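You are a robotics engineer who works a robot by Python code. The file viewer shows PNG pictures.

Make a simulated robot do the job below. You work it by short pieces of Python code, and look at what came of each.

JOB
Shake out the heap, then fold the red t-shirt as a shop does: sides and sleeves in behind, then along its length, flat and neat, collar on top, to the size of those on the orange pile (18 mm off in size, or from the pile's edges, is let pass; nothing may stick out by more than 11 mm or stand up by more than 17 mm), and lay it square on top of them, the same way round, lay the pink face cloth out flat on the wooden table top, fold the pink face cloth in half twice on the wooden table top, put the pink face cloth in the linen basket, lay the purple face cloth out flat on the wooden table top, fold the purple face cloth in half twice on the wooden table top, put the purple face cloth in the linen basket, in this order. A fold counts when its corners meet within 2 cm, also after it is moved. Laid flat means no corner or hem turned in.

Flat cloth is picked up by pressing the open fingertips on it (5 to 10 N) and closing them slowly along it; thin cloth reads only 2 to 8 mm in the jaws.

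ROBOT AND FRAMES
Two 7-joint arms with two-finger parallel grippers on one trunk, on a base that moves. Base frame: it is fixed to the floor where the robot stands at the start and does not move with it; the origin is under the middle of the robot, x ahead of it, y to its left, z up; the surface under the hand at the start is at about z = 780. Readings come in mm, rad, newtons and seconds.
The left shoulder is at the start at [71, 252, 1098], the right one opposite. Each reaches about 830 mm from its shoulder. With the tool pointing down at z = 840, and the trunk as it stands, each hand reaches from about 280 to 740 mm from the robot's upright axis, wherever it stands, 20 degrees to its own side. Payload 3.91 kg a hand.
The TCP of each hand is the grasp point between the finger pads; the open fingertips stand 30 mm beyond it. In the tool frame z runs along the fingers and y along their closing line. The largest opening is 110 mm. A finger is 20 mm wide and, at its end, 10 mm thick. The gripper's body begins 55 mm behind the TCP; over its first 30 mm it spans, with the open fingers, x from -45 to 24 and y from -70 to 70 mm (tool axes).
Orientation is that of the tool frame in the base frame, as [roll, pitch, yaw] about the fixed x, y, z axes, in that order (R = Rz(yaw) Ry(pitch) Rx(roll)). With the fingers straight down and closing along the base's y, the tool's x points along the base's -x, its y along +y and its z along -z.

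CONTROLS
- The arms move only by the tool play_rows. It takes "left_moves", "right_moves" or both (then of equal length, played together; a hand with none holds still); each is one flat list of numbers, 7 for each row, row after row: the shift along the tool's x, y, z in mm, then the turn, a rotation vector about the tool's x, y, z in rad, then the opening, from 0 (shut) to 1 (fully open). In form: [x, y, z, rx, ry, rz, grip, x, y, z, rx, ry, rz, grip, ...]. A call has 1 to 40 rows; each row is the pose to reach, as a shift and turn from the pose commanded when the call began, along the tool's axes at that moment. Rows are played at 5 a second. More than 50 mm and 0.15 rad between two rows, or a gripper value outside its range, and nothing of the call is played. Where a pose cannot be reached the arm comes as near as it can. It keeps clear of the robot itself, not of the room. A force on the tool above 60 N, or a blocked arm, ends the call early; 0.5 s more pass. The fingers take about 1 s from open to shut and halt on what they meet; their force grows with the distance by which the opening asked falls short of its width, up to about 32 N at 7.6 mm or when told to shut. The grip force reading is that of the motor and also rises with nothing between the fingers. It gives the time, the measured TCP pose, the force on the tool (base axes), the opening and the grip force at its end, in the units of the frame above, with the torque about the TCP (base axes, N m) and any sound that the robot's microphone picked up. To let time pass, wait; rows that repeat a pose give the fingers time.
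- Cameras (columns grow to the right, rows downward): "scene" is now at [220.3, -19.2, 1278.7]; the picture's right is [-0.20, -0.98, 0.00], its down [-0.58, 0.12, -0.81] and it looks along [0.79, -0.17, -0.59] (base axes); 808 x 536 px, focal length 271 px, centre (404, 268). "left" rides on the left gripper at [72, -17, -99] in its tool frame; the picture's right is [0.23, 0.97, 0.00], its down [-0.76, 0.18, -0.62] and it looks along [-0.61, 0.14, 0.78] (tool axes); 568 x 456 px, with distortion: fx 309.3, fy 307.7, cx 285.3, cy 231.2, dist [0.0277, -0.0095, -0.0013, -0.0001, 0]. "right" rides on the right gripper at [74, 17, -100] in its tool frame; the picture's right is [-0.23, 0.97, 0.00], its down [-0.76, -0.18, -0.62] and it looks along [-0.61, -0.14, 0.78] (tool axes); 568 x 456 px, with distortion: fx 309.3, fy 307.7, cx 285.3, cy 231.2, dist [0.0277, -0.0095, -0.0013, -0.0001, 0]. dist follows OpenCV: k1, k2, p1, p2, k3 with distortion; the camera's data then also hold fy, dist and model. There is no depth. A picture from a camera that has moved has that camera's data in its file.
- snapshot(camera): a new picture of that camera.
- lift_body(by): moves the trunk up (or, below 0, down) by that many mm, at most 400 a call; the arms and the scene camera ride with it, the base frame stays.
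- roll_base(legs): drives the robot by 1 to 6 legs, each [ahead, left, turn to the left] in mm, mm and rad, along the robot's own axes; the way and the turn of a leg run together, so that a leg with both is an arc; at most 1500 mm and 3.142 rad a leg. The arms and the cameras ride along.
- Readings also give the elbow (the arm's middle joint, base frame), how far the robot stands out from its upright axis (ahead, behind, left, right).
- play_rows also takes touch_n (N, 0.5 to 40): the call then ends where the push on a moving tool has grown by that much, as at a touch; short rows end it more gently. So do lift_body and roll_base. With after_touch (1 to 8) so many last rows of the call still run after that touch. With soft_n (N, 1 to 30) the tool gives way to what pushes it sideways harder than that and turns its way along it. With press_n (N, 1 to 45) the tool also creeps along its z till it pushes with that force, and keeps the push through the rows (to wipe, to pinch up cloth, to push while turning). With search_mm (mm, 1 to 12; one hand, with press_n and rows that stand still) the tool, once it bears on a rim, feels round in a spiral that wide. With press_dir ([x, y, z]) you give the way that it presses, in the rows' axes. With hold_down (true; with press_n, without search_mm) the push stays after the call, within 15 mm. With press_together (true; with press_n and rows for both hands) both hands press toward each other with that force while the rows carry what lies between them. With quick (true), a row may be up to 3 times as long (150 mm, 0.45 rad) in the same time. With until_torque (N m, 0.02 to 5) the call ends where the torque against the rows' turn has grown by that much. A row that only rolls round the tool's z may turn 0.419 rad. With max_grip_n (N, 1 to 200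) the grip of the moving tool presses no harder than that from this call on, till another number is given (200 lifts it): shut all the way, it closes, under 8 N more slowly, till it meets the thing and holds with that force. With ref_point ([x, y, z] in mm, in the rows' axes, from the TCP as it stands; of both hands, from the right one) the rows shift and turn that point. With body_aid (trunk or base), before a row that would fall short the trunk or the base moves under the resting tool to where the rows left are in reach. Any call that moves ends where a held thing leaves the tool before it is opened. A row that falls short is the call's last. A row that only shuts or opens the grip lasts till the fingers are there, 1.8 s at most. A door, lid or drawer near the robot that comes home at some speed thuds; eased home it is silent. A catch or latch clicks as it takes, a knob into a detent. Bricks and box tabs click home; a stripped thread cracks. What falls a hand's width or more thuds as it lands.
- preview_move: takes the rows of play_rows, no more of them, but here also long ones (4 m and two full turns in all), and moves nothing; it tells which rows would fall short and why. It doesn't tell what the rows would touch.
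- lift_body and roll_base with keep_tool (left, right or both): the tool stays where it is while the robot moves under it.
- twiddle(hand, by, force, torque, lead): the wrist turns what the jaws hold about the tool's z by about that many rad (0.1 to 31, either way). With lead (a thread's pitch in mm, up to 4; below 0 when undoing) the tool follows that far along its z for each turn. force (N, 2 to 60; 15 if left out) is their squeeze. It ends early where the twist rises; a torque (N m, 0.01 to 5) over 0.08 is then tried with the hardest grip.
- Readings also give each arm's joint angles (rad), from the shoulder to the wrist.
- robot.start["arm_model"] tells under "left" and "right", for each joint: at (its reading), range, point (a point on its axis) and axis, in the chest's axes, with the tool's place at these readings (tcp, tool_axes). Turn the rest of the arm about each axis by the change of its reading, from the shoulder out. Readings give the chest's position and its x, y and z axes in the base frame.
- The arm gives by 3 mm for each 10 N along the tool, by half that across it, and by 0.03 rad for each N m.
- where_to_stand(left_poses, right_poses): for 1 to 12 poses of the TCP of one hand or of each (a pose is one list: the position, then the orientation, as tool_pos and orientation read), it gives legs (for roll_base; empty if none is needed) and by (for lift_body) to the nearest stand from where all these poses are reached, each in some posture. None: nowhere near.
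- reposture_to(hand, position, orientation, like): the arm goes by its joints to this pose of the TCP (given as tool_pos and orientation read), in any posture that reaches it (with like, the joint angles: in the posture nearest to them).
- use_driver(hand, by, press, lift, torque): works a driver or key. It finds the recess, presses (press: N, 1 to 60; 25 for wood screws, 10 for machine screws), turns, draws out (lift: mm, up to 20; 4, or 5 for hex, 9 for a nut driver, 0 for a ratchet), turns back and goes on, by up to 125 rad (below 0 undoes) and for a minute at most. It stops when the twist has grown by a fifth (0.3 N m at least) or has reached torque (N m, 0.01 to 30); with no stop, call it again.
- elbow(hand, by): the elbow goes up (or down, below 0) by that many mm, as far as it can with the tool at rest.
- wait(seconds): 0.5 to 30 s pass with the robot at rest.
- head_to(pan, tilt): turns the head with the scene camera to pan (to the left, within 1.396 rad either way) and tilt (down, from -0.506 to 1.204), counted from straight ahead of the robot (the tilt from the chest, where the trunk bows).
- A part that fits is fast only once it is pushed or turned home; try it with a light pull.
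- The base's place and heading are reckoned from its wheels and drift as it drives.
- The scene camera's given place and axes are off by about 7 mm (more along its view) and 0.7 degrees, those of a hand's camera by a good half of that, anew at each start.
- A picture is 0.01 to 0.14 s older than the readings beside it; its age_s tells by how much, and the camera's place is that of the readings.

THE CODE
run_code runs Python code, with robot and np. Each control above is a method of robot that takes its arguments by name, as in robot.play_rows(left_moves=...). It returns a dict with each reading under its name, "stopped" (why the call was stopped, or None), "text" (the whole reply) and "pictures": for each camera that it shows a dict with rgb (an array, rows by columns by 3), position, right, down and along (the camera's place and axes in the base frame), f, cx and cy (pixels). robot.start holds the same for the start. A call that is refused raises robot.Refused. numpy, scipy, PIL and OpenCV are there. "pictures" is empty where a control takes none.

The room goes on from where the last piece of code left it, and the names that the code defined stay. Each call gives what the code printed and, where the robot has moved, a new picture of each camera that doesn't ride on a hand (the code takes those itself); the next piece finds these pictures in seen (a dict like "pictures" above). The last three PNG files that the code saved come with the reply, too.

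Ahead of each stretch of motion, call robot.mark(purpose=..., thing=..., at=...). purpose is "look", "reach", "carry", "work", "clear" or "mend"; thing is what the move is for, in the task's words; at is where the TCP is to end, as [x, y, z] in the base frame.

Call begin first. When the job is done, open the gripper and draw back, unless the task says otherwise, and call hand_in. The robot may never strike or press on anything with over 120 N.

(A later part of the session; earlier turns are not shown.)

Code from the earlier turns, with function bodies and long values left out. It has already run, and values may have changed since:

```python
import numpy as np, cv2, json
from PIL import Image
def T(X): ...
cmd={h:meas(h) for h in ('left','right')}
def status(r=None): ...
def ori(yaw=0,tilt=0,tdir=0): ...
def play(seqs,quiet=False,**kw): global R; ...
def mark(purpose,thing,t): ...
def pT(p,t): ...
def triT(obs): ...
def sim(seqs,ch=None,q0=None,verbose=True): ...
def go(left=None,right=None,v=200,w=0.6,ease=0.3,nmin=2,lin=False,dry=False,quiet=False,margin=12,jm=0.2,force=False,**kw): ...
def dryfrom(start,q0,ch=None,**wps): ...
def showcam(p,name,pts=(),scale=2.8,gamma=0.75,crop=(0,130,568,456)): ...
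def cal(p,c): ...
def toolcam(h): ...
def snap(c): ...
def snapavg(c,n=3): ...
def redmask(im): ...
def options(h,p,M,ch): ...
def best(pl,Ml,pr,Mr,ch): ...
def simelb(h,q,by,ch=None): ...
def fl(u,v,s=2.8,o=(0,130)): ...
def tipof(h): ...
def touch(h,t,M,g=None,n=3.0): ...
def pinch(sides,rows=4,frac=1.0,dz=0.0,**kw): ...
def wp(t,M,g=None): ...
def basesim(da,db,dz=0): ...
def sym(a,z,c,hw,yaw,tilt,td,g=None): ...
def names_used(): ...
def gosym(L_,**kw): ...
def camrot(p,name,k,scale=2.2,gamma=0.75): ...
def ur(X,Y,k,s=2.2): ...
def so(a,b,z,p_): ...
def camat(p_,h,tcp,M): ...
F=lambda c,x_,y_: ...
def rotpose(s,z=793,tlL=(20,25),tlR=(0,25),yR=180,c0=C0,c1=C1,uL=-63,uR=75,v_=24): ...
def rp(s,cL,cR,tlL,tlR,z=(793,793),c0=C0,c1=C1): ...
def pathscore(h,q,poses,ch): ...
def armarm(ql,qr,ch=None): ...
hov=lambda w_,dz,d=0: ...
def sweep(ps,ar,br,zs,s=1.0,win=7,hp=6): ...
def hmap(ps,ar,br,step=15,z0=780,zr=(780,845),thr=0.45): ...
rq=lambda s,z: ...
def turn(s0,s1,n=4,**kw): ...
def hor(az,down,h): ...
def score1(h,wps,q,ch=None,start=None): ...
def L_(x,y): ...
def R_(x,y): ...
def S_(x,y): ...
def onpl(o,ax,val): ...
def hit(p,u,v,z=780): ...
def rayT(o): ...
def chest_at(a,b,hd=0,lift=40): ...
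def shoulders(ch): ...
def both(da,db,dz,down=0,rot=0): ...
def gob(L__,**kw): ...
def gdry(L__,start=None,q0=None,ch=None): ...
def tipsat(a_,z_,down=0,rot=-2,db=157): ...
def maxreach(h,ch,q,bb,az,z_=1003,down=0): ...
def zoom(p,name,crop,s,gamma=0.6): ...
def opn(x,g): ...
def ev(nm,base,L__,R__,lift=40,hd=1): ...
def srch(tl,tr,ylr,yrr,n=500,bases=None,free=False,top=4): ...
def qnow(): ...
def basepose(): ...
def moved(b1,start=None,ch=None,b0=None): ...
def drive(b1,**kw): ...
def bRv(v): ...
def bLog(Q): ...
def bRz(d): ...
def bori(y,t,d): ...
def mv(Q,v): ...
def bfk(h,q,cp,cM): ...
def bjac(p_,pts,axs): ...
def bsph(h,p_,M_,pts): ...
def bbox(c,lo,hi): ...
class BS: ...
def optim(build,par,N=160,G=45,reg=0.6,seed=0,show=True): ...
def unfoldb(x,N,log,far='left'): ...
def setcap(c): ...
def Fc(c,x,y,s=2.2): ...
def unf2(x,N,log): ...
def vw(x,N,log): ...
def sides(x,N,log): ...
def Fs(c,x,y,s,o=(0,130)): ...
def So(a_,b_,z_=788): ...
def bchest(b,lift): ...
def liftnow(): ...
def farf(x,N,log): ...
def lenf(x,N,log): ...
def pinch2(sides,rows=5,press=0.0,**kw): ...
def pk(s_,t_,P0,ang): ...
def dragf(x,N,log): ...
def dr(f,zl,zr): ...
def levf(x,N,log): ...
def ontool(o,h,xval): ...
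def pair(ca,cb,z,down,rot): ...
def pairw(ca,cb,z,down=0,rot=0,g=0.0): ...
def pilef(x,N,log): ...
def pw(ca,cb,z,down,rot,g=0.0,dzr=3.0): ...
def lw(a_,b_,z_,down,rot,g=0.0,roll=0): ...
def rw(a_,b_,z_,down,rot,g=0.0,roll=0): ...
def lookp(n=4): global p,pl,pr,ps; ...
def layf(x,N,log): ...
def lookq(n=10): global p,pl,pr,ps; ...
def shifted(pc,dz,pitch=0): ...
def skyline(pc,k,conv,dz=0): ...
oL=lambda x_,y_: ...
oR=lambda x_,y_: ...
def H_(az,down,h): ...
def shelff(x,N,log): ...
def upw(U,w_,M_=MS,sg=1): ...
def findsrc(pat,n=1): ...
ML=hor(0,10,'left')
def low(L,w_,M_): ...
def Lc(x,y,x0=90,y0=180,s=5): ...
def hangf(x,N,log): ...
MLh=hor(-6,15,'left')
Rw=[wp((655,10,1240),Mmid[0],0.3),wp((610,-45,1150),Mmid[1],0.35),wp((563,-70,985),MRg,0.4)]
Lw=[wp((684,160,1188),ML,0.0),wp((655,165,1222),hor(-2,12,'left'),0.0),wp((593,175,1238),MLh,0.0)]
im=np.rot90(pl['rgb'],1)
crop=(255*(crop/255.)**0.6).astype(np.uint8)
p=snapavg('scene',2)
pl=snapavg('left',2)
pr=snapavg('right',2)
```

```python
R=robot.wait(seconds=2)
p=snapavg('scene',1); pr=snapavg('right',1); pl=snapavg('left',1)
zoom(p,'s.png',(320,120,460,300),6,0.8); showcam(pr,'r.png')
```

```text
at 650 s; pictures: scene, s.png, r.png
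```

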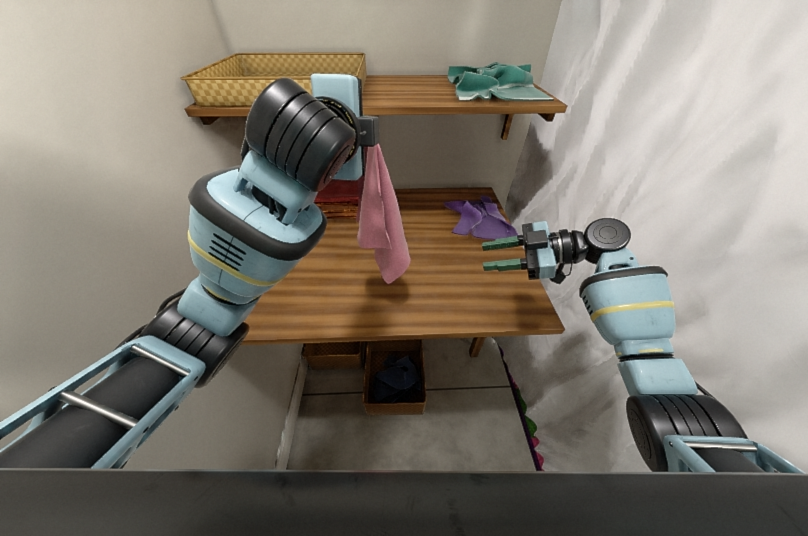

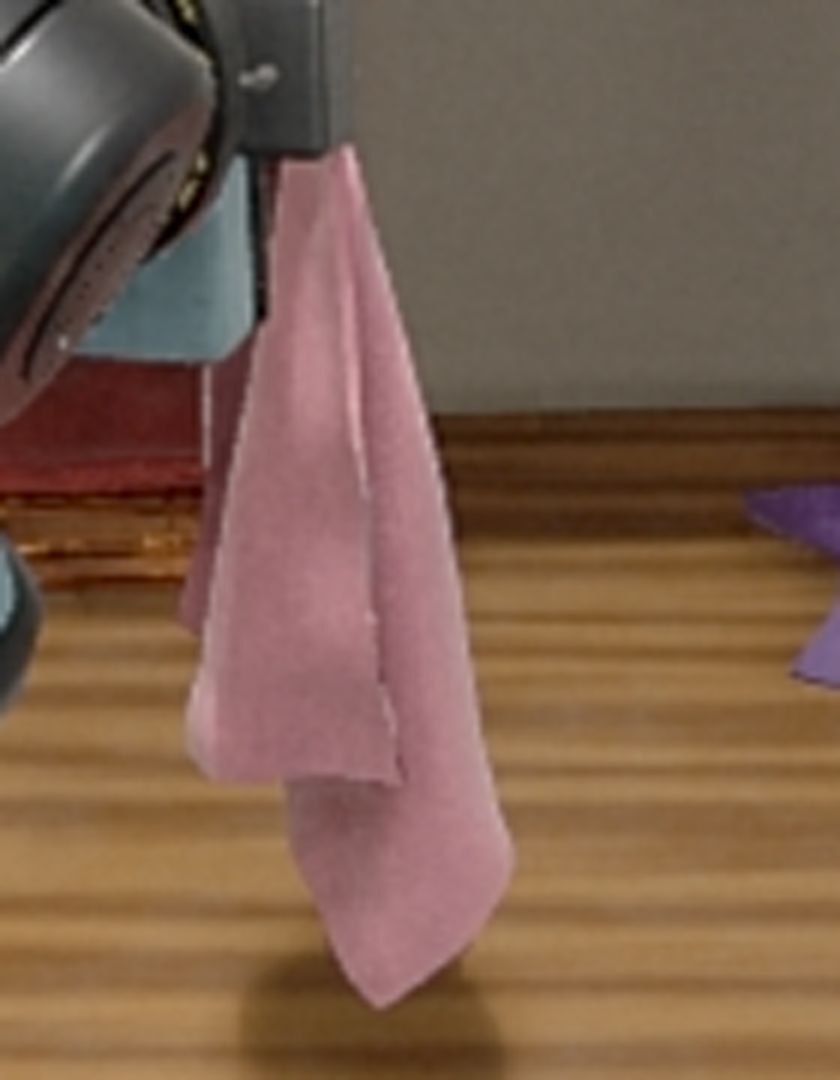

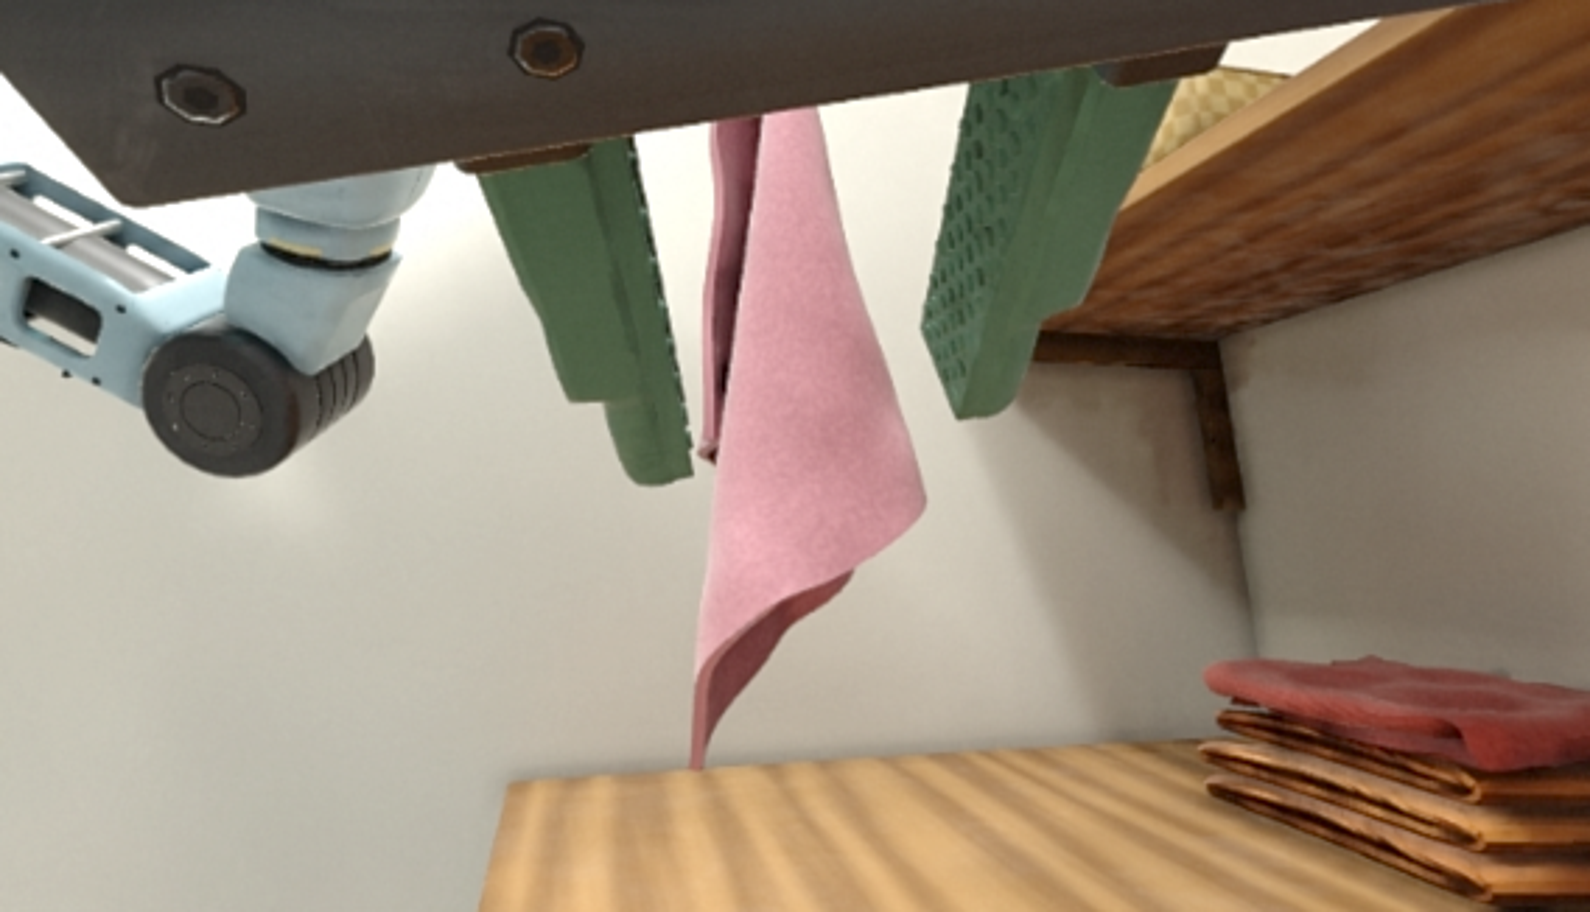

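```python
p=snapavg('scene',3); pr=snapavg('right',3); pl=snapavg('left',3)
zoom(p,'s.png',(340,190,430,290),10,0.8); showcam(pr,'r.png',crop=(0,0,568,456),scale=2)
im=np.rot90(pr['rgb'],2); zoom(dict(rgb=im),'z.png',(210,150,370,330),6,0.7)
```

```text
at 653 s; pictures: s.png, r.png, z.png
```

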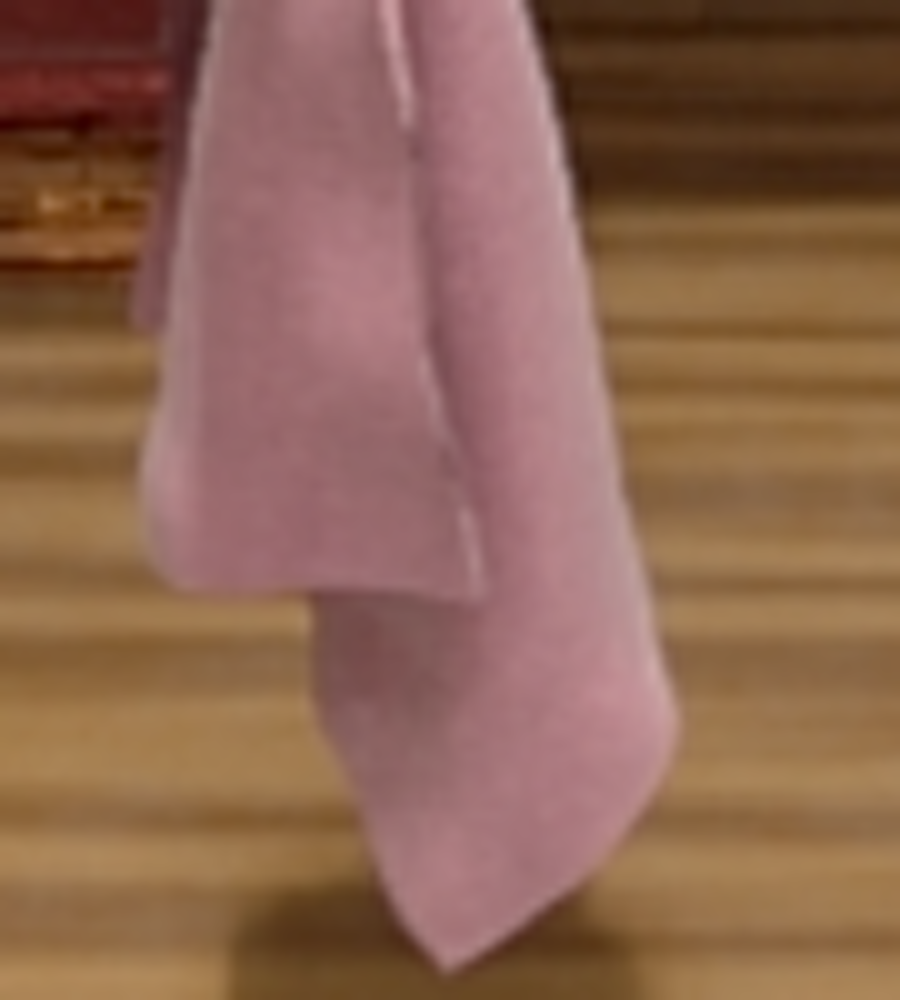

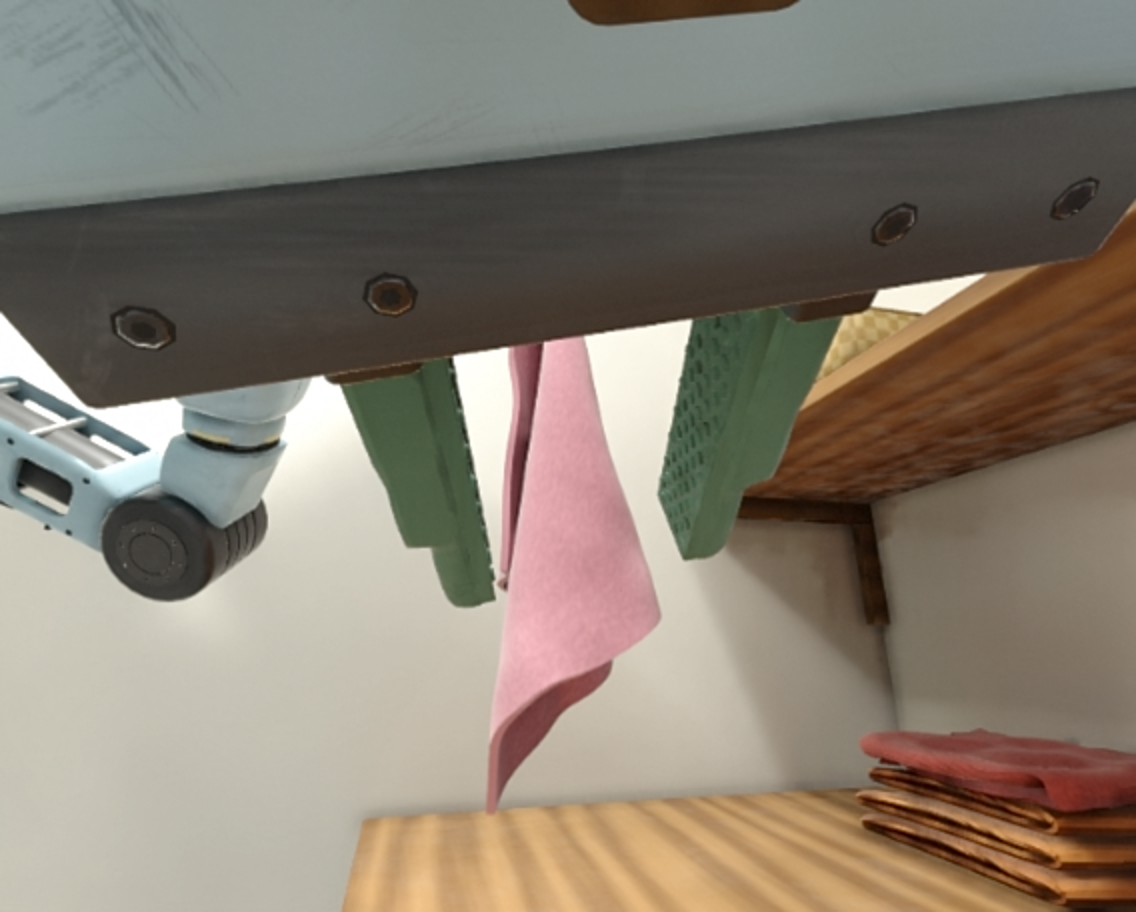

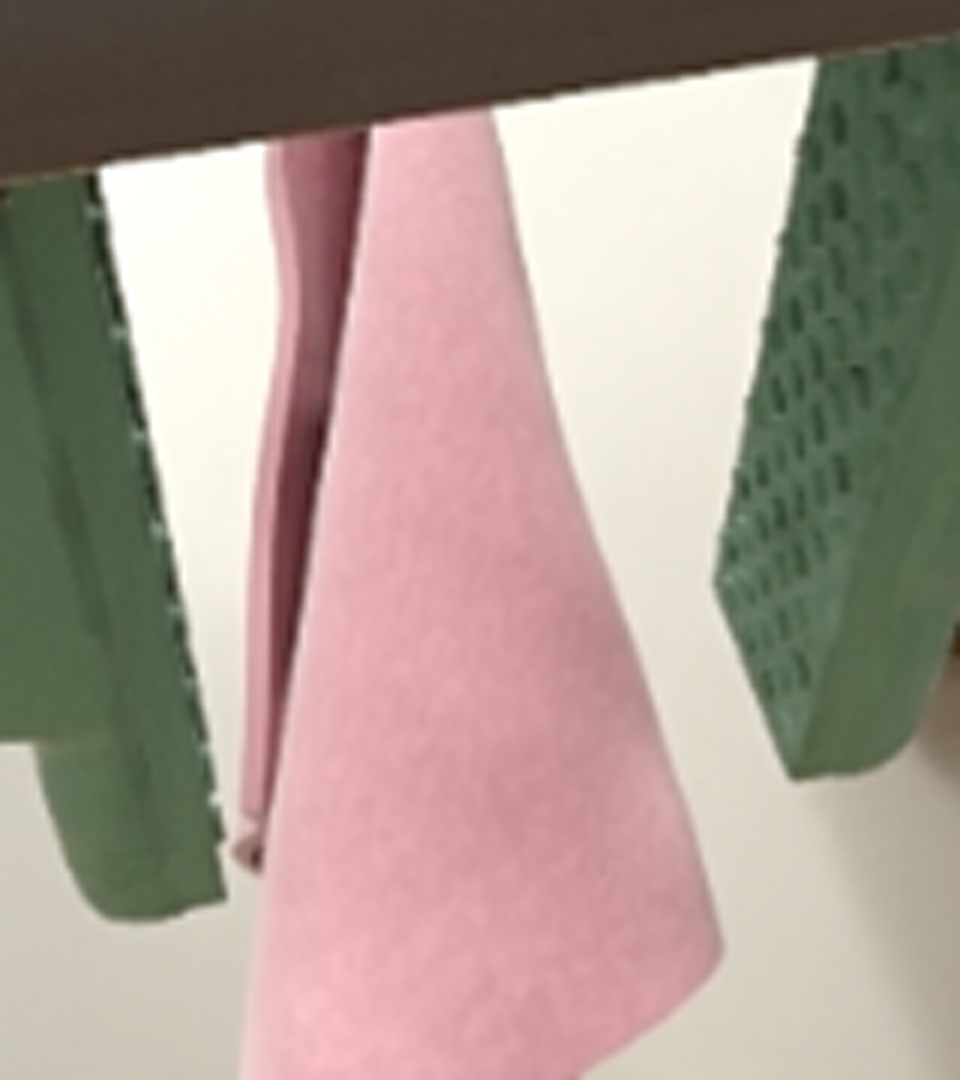

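```python
def Sz(x,y,x0,y0,s,pp=None): return (pp or p,x0+(x+0.5)/s-0.5,y0+(y+0.5)/s-0.5)
def Rz_(x,y,x0,y0,s,pp=None): return (pp or pr,567-(x0+(x+0.5)/s-0.5),455-(y0+(y+0.5)/s-0.5))
print('corner',triT([Sz(478,597,340,190,10),Rz_(252,815,210,150,6)]))
print('bottom',triT([Sz(447,972,340,190,10),Fc(pr,491,812,2)]))
print('flap left',triT([Sz(180,590,340,190,10),Rz_(245,858,210,150,6)]))
print('bulge',triT([Sz(680,725,340,190,10),Fc(pr,660,612,2)]))
print('edge up',triT([Sz(420,350,340,190,10),Rz_(262,480,210,150,6)]))
for px in [(340,380),(300,620),(268,830),(245,1050)]: print('body front',[onpl(Rz_(*px,210,150,6),1,b_) for b_ in (120,140,160)])
print(tipof('left'),T(pr['position']))
```

```text
corner (array([420.9, 134.5, 999.1]), [2.3, 2.3])
bottom (array([418.6, 147.3, 877.9]), [3.2, 3.2])
flap left (array([426.2, 199.6, 996.8]), [2.9, 2.9])
bulge (array([468.6,  80.9, 953.9]), [32.5, 32.5])
edge up (array([ 421.3,  142.8, 1065.9]), [3.5, 3.5])
body front [array([ 435.7,  120. , 1083.3]), array([ 438.7,  140. , 1090.6]), array([ 441.8,  160. , 1097.9])]
body front [array([ 428.8,  120. , 1035.2]), array([ 431.5,  140. , 1039.6]), array([ 434.1,  160. , 1044. ])]
body front [array([423.9, 120. , 996.6]), array([426.2, 140. , 998.7]), array([ 428.5,  160. , 1000.8])]
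body front [array([420.9, 120. , 959.2]), array([423.1, 140. , 959.2]), array([425.2, 160. , 959.1])]
[ 448.92  167.89 1236.84] [ 384.79 -216.4   960.49]
at 653 s; pictures: none, as the robot has not moved
```

```python
MRg=ori(80,86,80)
def farw(F,w_,M_): # waypoint from the far (+a) fingertip's inner face
    sg=np.sign(M_[0,1]); return wp(np.array(F,float)-sg*M_[:,1]*w_/2,M_,w_/110)
s=go(right=[farw((421,100,1050),34,MRg)],v=170,dry=True)
st,q1=dryfrom({'right':s['right'][-1][:2],'left':cmd['left']},sim(s,verbose=False)[1]|{'left':qnow()['left']},right=[farw((430,162,1048),34,MRg),farw((428,157,1012),34,MRg)])
```

```text
sim right ikerr 0.2 jm 0.48 j2 {} q [ 0.87  0.08 -0.19  1.47  1.52 -1.27 -1.07] elb [  82. -166.  958.]
7 rows: every row is in reach
  sim right ikerr 0.0 jm 0.37 j2 {} q [ 0.87 -0.02 -0.25  1.32  1.48 -1.18 -1.19] elb [  82. -131.  958.]
--
at 654 s; pictures: scene
```

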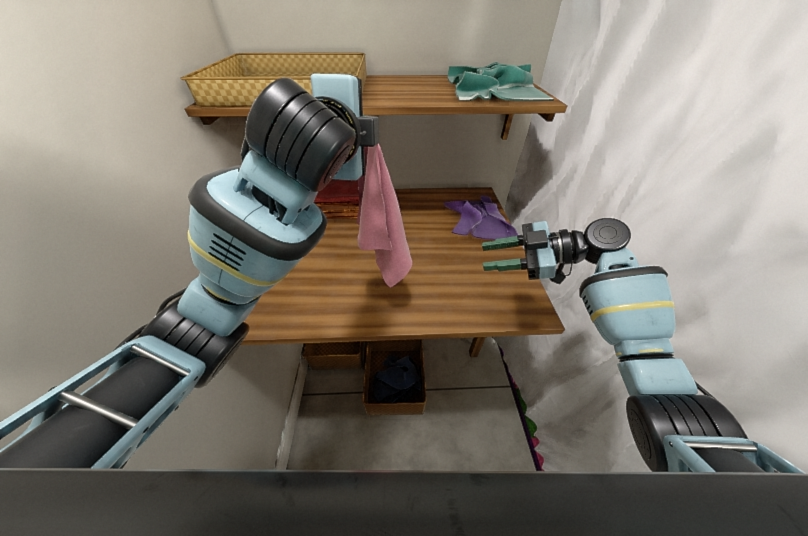

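```python
mark('reach','pink face cloth',(399,73,1052))
go(right=[farw((418,100,1050),34,MRg)],v=170,quiet=True); status()
p=snapavg('scene',2); pr=snapavg('right',2)
zoom(p,'s.png',(340,190,450,300),9,0.8); showcam(pr,'r.png',crop=(0,0,568,456),scale=2)
```

```text
right joints allow a turn about the tool's z of: [4.014, -1.92]|stops so far: 6
t 655.5 stopped None
  left [ 419.2  171.2 1244.9] z [ 0.96 -0.11 -0.26] y [ 0.25 -0.03  0.97] w 4.0 gf 5.8 F [ 0.5 -2.1 -0.8] elb [ 167.  379. 1058.] q [ 1.28  0.12 -0.65  1.97 -0.01 -1.58 -0.95]
  right [ 395.3   73.4 1052.2] z [ 0.17  0.98 -0.07] y [-0.99  0.17  0.  ] w 34.8 gf 0.0 F [1.6 0.6 0.1] elb [  80. -167.  957.] q [ 0.86  0.08 -0.2   1.48  1.52 -1.26 -1.06]
at 656 s; pictures: scene, s.png, r.png
```

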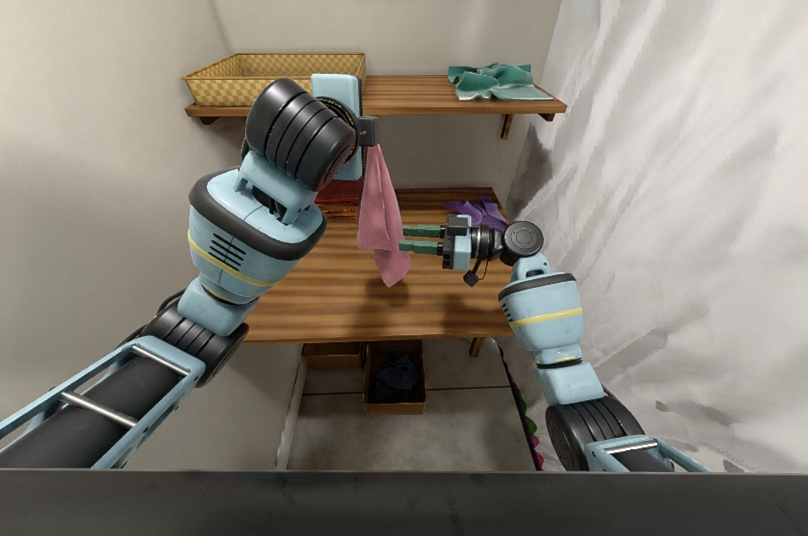

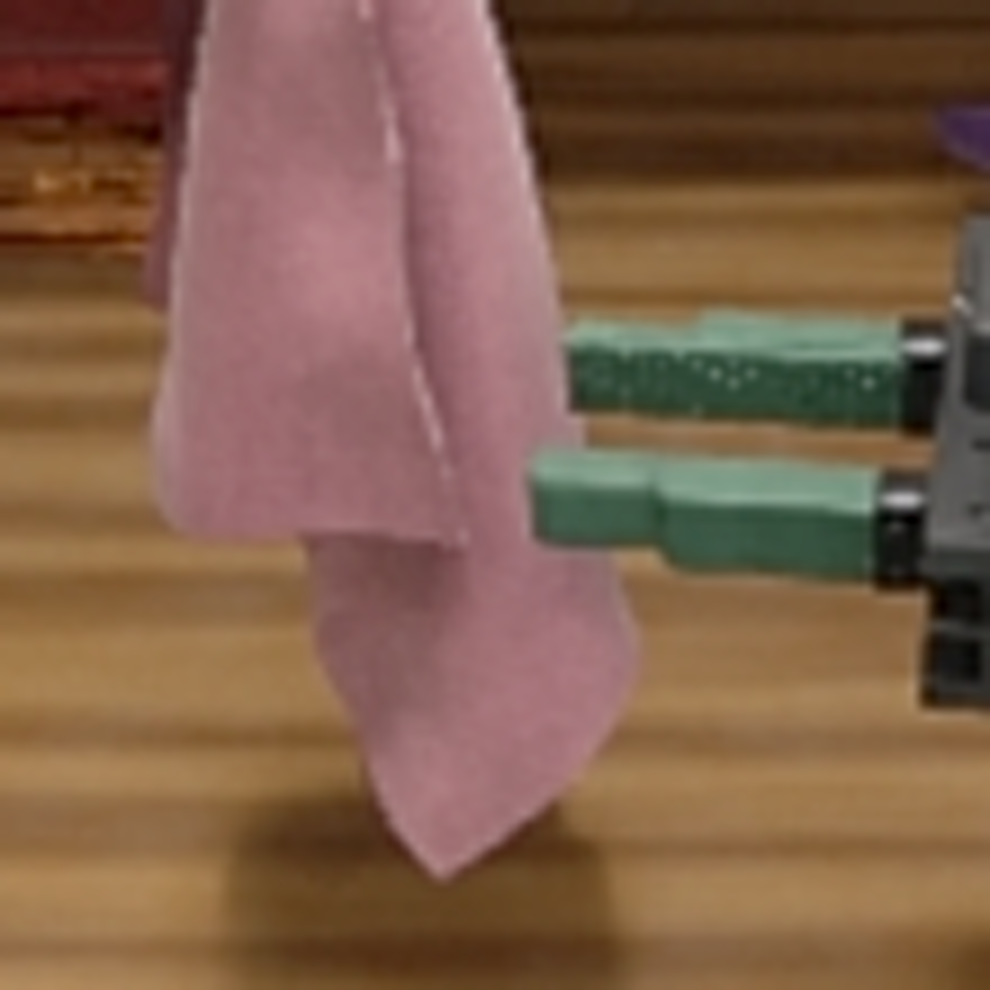

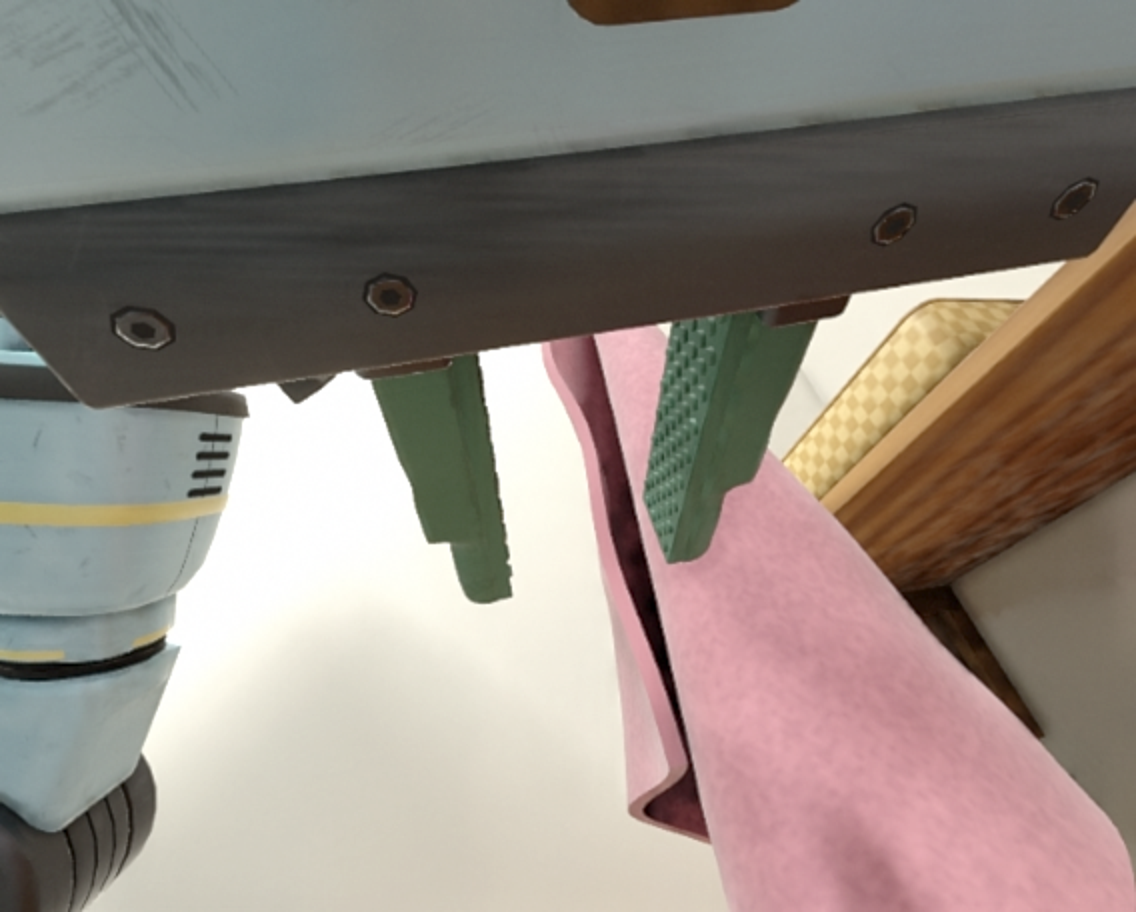

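```python
C=triT([Sz(465,545,340,190,9),Fc(pr,681,770,2)]); print('corner',C)
for px in [(676,735),(657,680),(632,610),(610,550),(596,480)]:
    o=Fc(pr,*px,2); print('edge',px,[onpl(o,1,b_) for b_ in (137,143)])
for px in [(690,750),(675,690),(660,620),(643,540),(625,460)]:
    o=Fc(pr,*px,2); print('body',px,[onpl(o,1,b_) for b_ in (115,130,145)])
print('far fingertip',ontool(Fc(pr,668,562,2),'right',10),onpl(Fc(pr,668,562,2),1,100),'near',ontool(Fc(pr,512,597,2),'right',10))
print('scene finger',pT(p,(418,100,1050)),[onpl(Sz(*px,340,190,9),0,416) for px in [(410,330),(435,420),(465,545),(565,380)]])
```

```text
corner (array([416.4, 125.8, 999.7]), [1.6, 1.6])
edge (676, 735) [array([ 423.6,  137. , 1009.5]), array([ 426. ,  143. , 1010.3])]
edge (657, 680) [array([ 423.1,  137. , 1023.1]), array([ 425.6,  143. , 1024.4])]
edge (632, 610) [array([ 422.3,  137. , 1042.6]), array([ 424.7,  143. , 1044.7])]
edge (610, 550) [array([ 421.2,  137. , 1061.5]), array([ 423.6,  143. , 1064.3])]
edge (596, 480) [array([ 423.7,  137. , 1086.3]), array([ 426.1,  143. , 1090. ])]
body (690, 750) [array([ 416.7,  115. , 1003.1]), array([ 423. ,  130. , 1004.8]), array([ 429.3,  145. , 1006.5])]
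body (675, 690) [array([ 417.7,  115. , 1015.4]), array([ 424.1,  130. , 1018.4]), array([ 430.6,  145. , 1021.4])]
body (660, 620) [array([ 419.6,  115. , 1031.5]), array([ 426.3,  130. , 1036.3]), array([ 433.,  145., 1041.])]
body (643, 540) [array([ 422.3,  115. , 1052.9]), array([ 429.2,  130. , 1060. ]), array([ 436.2,  145. , 1067.2])]
body (625, 460) [array([ 425.1,  115. , 1078.4]), array([ 432.3,  130. , 1088.4]), array([ 439.6,  145. , 1098.3])]
far fingertip [ 10.  -19.6  32.1] [ 419.4  100.  1039.5] near [10.  16.9 32.9]
scene finger [403.59 230.34] [array([ 416. ,  136.6, 1061.6]), array([ 416. ,  132.1, 1036.2]), array([416. , 126.3, 998. ]), array([ 416. ,  102.5, 1047.9])]
at 656 s; pictures: none, as the robot has not moved
```

```python
mark('reach','pink face cloth',(409,102,1058))
go(right=[farw((420,115,1055),34,MRg),farw((431,128,1056),34,MRg)],v=50,quiet=True)
p=snapavg('scene',1); pr=snapavg('right',1)
zoom(p,'s.png',(340,190,450,300),9,0.8); showcam(pr,'r.png',crop=(0,0,568,456),scale=2)
```

```text
right joints allow a turn about the tool's z of: [4.014, -1.92]|stops so far: 6
at 657 s; pictures: scene, s.png, r.png
```

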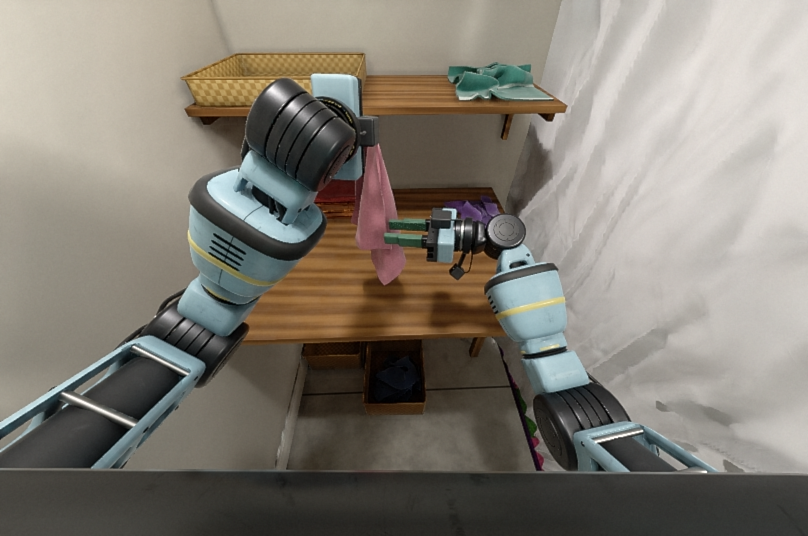

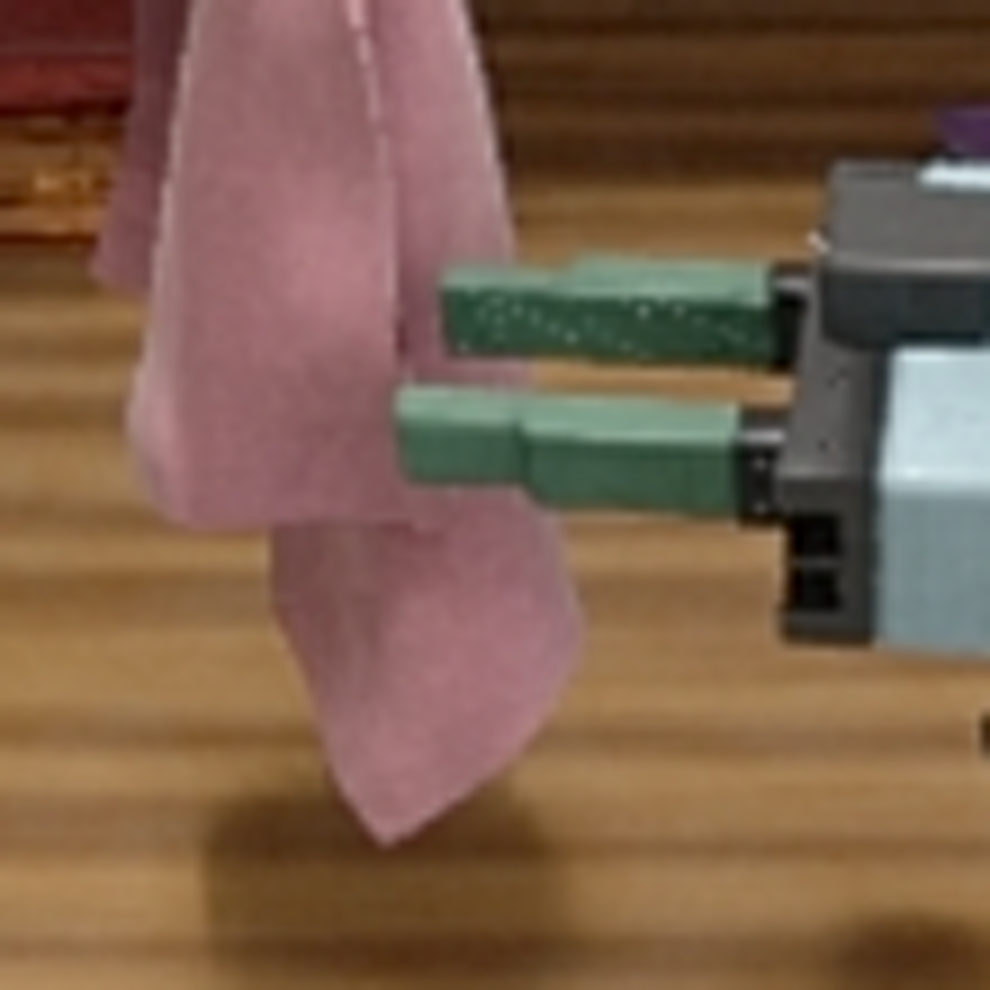

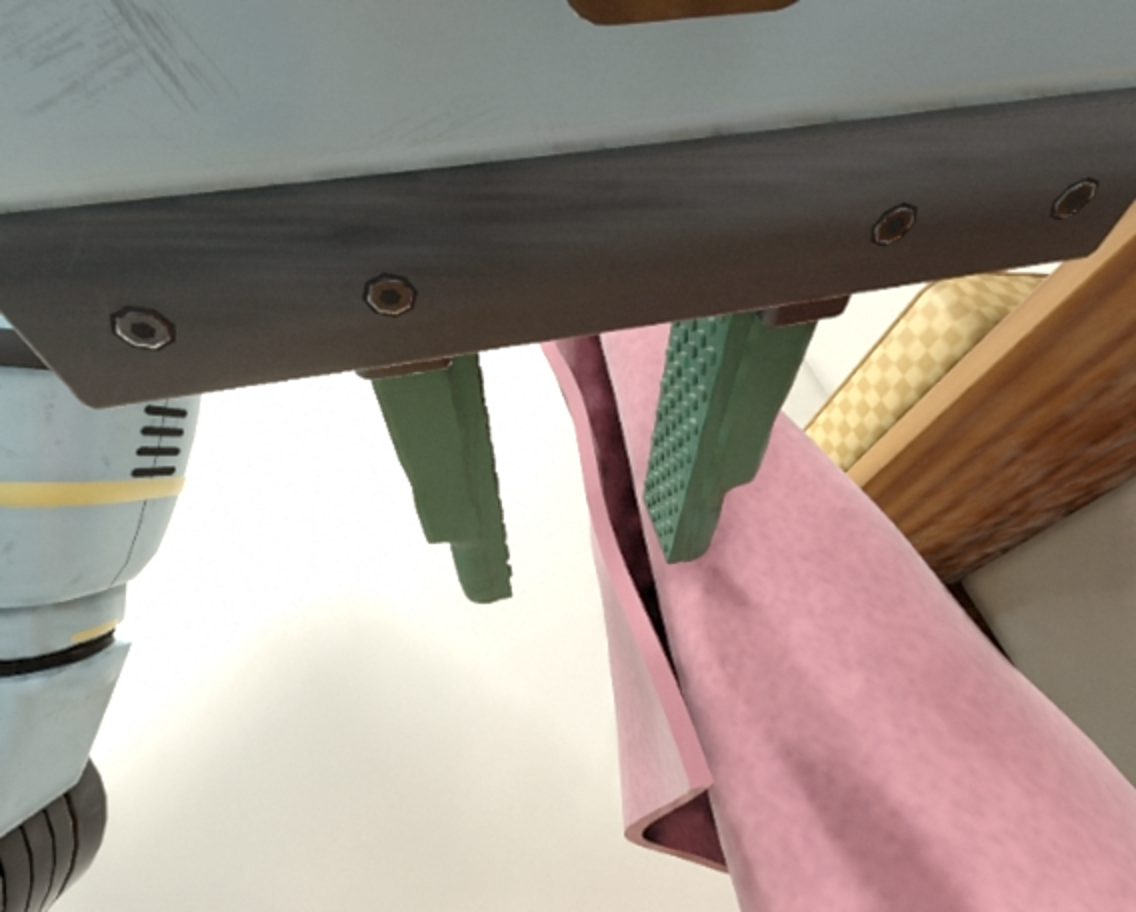

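```python
mark('reach','pink face cloth',(435,105,1064))
go(right=[farw((456,131,1062),34,MRg)],v=50,quiet=True)
R=robot.wait(seconds=0.5)
p=snapavg('scene',1); pr=snapavg('right',1)
zoom(p,'s.png',(340,180,450,290),9,0.8); showcam(pr,'r.png',crop=(0,0,568,456),scale=2)
```

```text
right joints allow a turn about the tool's z of: [4.189, -1.745]|stops so far: 6
at 660 s; pictures: scene, s.png, r.png
```

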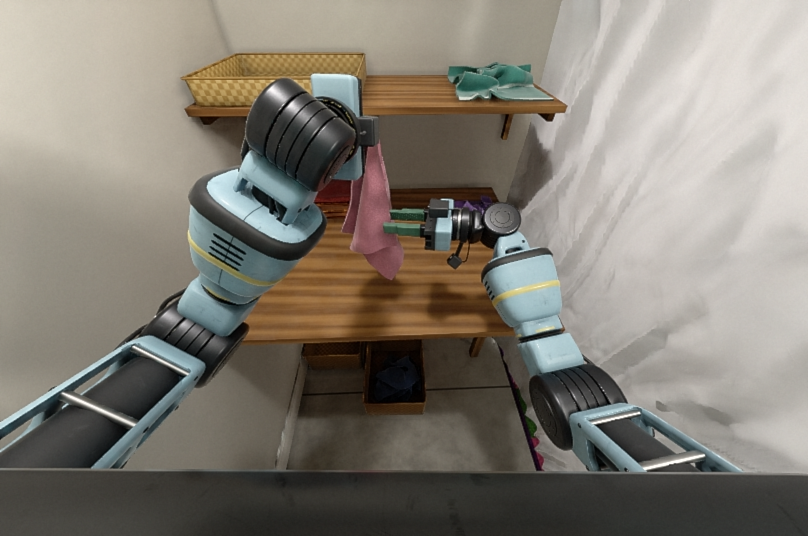

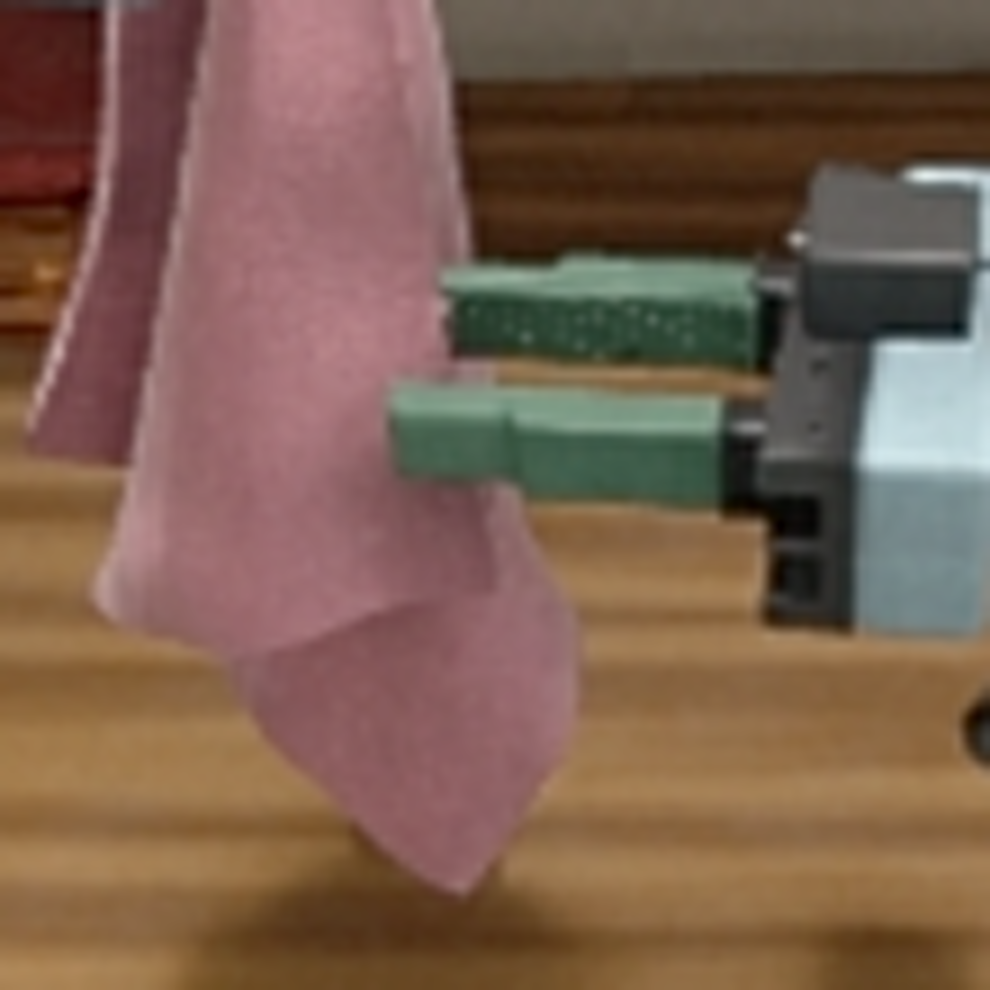

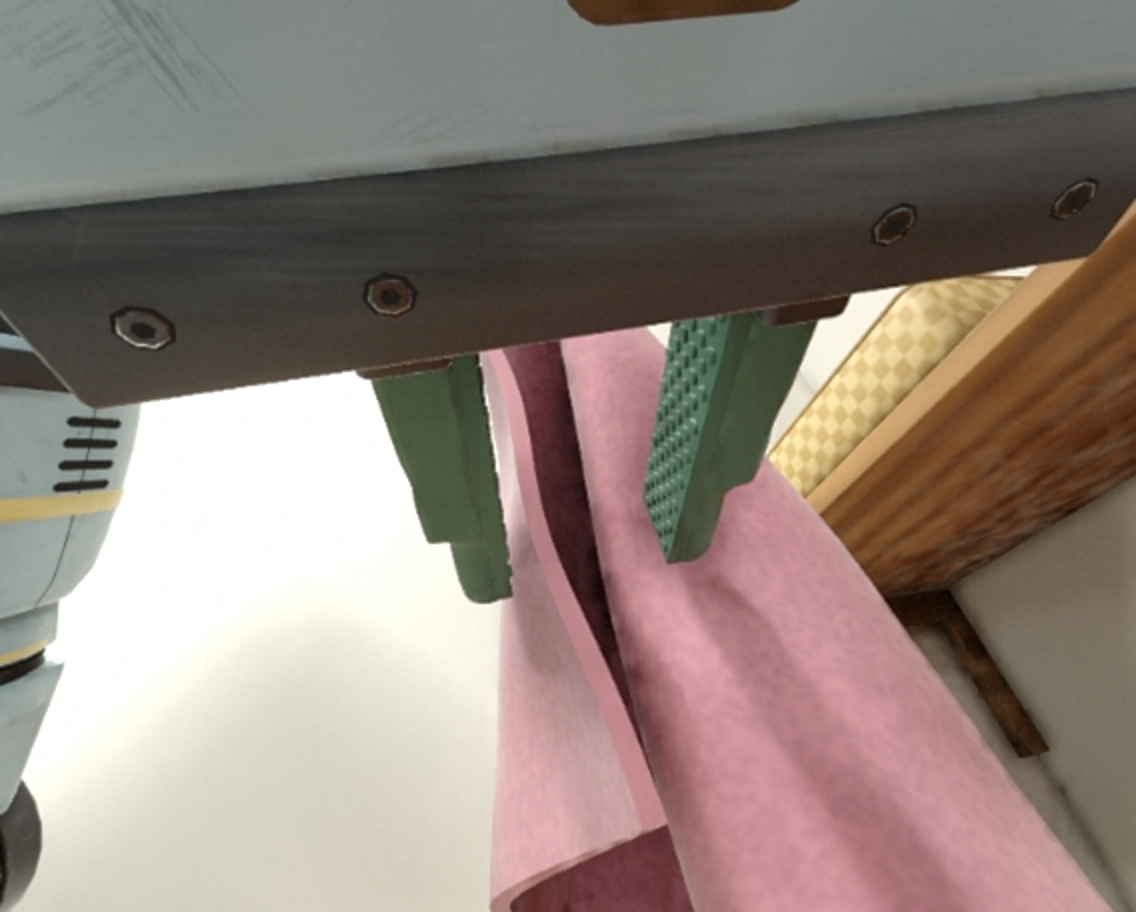

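```python
mark('reach','pink face cloth',(403,100,1117))
MRg=ori(85,86,85)
go(right=[farw((437,116,1078),34,MRg),farw((424,118,1105),34,MRg),farw((423,128,1115),34,MRg)],v=70,quiet=True)
R=robot.wait(seconds=0.5)
p=snapavg('scene',1); pr=snapavg('right',1)
zoom(p,'s.png',(340,160,450,270),9,0.8); showcam(pr,'r.png',crop=(0,0,568,456),scale=2)
```

```text
right joints allow a turn about the tool's z of: [4.014, -1.92]|stops so far: 6
at 662 s; pictures: scene, s.png, r.png
```

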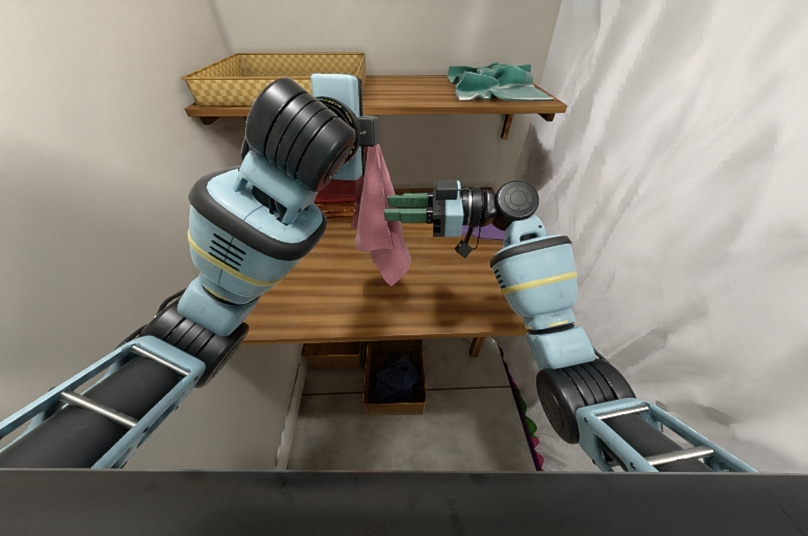

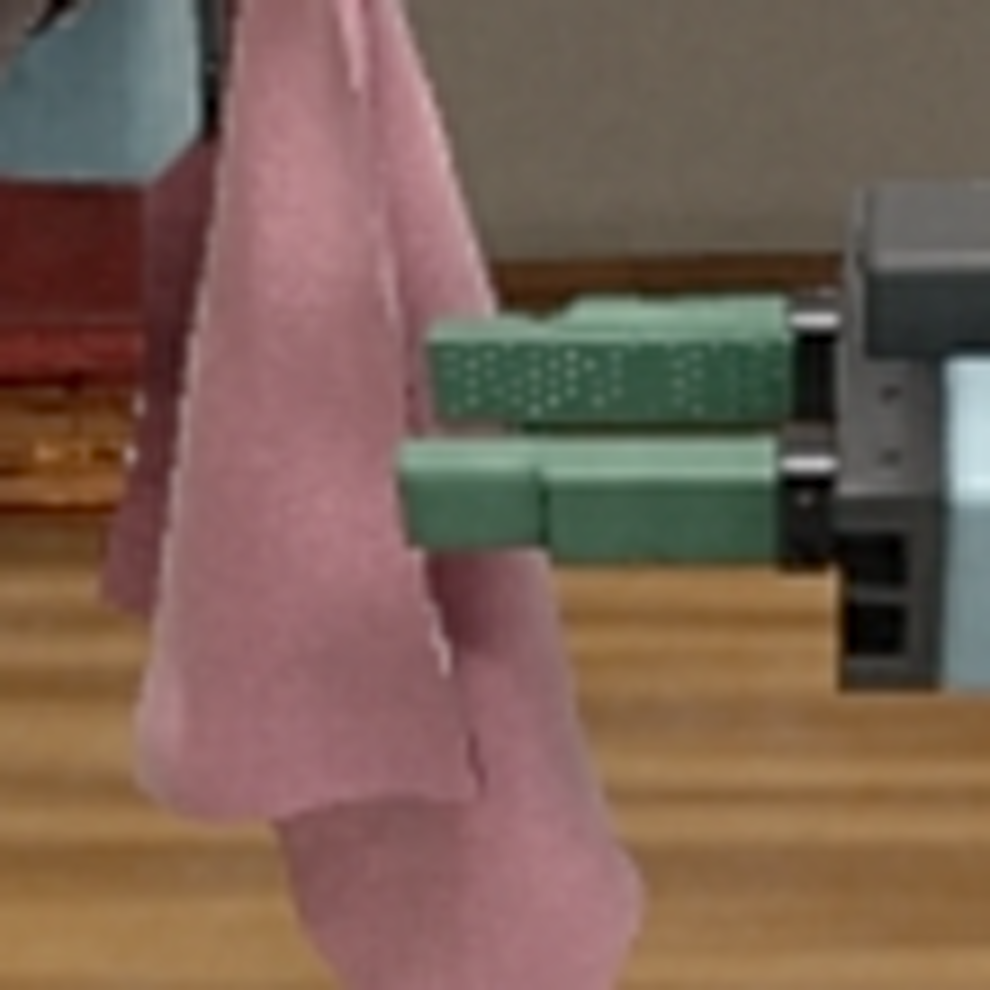

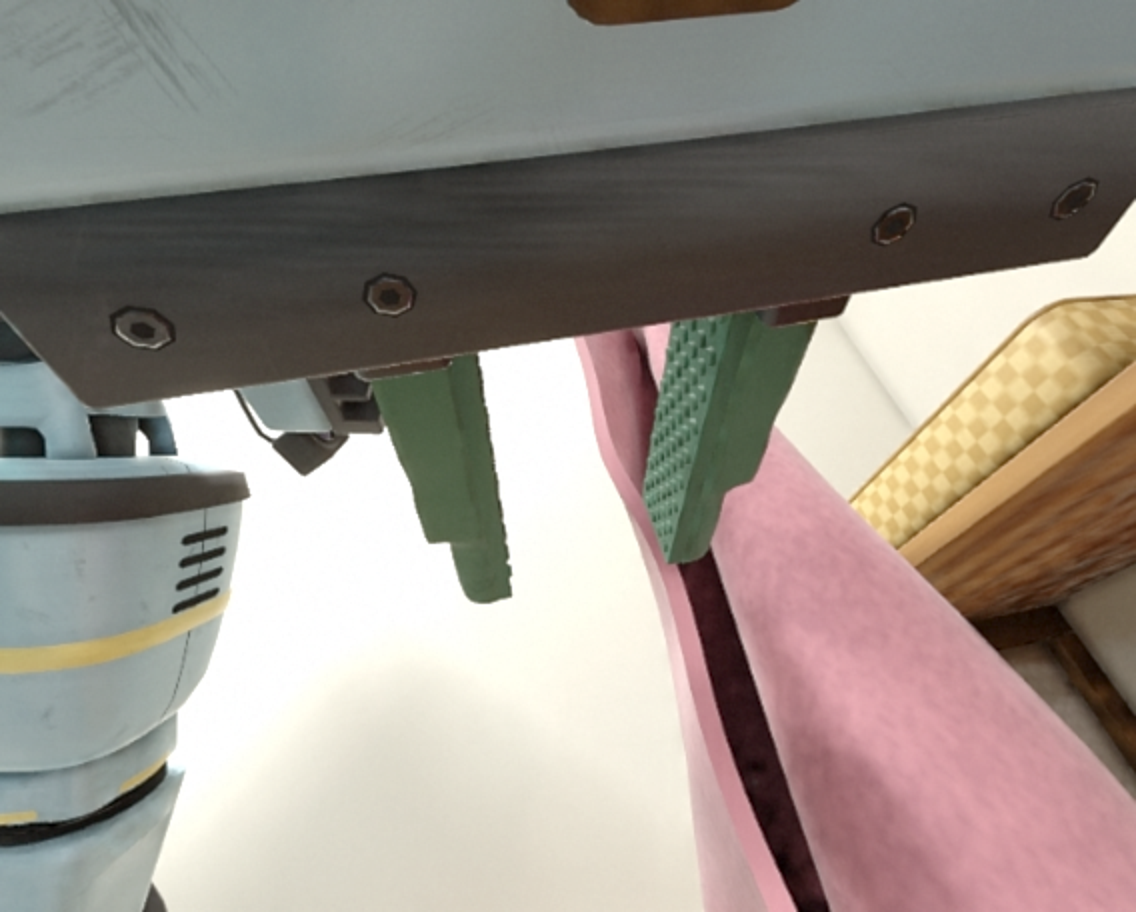

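```python
mark('reach','pink face cloth',(412,130,1115))
play({'right':[farw((429,128,1115),34,MRg),farw((432,131,1115),34,MRg),farw((433,148,1114),34,MRg),farw((433,160,1112),34,MRg)]},quiet=True)
p=snapavg('scene',1); pr=snapavg('right',1)
zoom(p,'s.png',(340,160,450,270),9,0.8); showcam(pr,'r.png',crop=(0,0,568,456),scale=2)
```

```text
right joints allow a turn about the tool's z of: [4.014, -1.92]|stops so far: 6
at 664 s; pictures: scene, s.png, r.png
```

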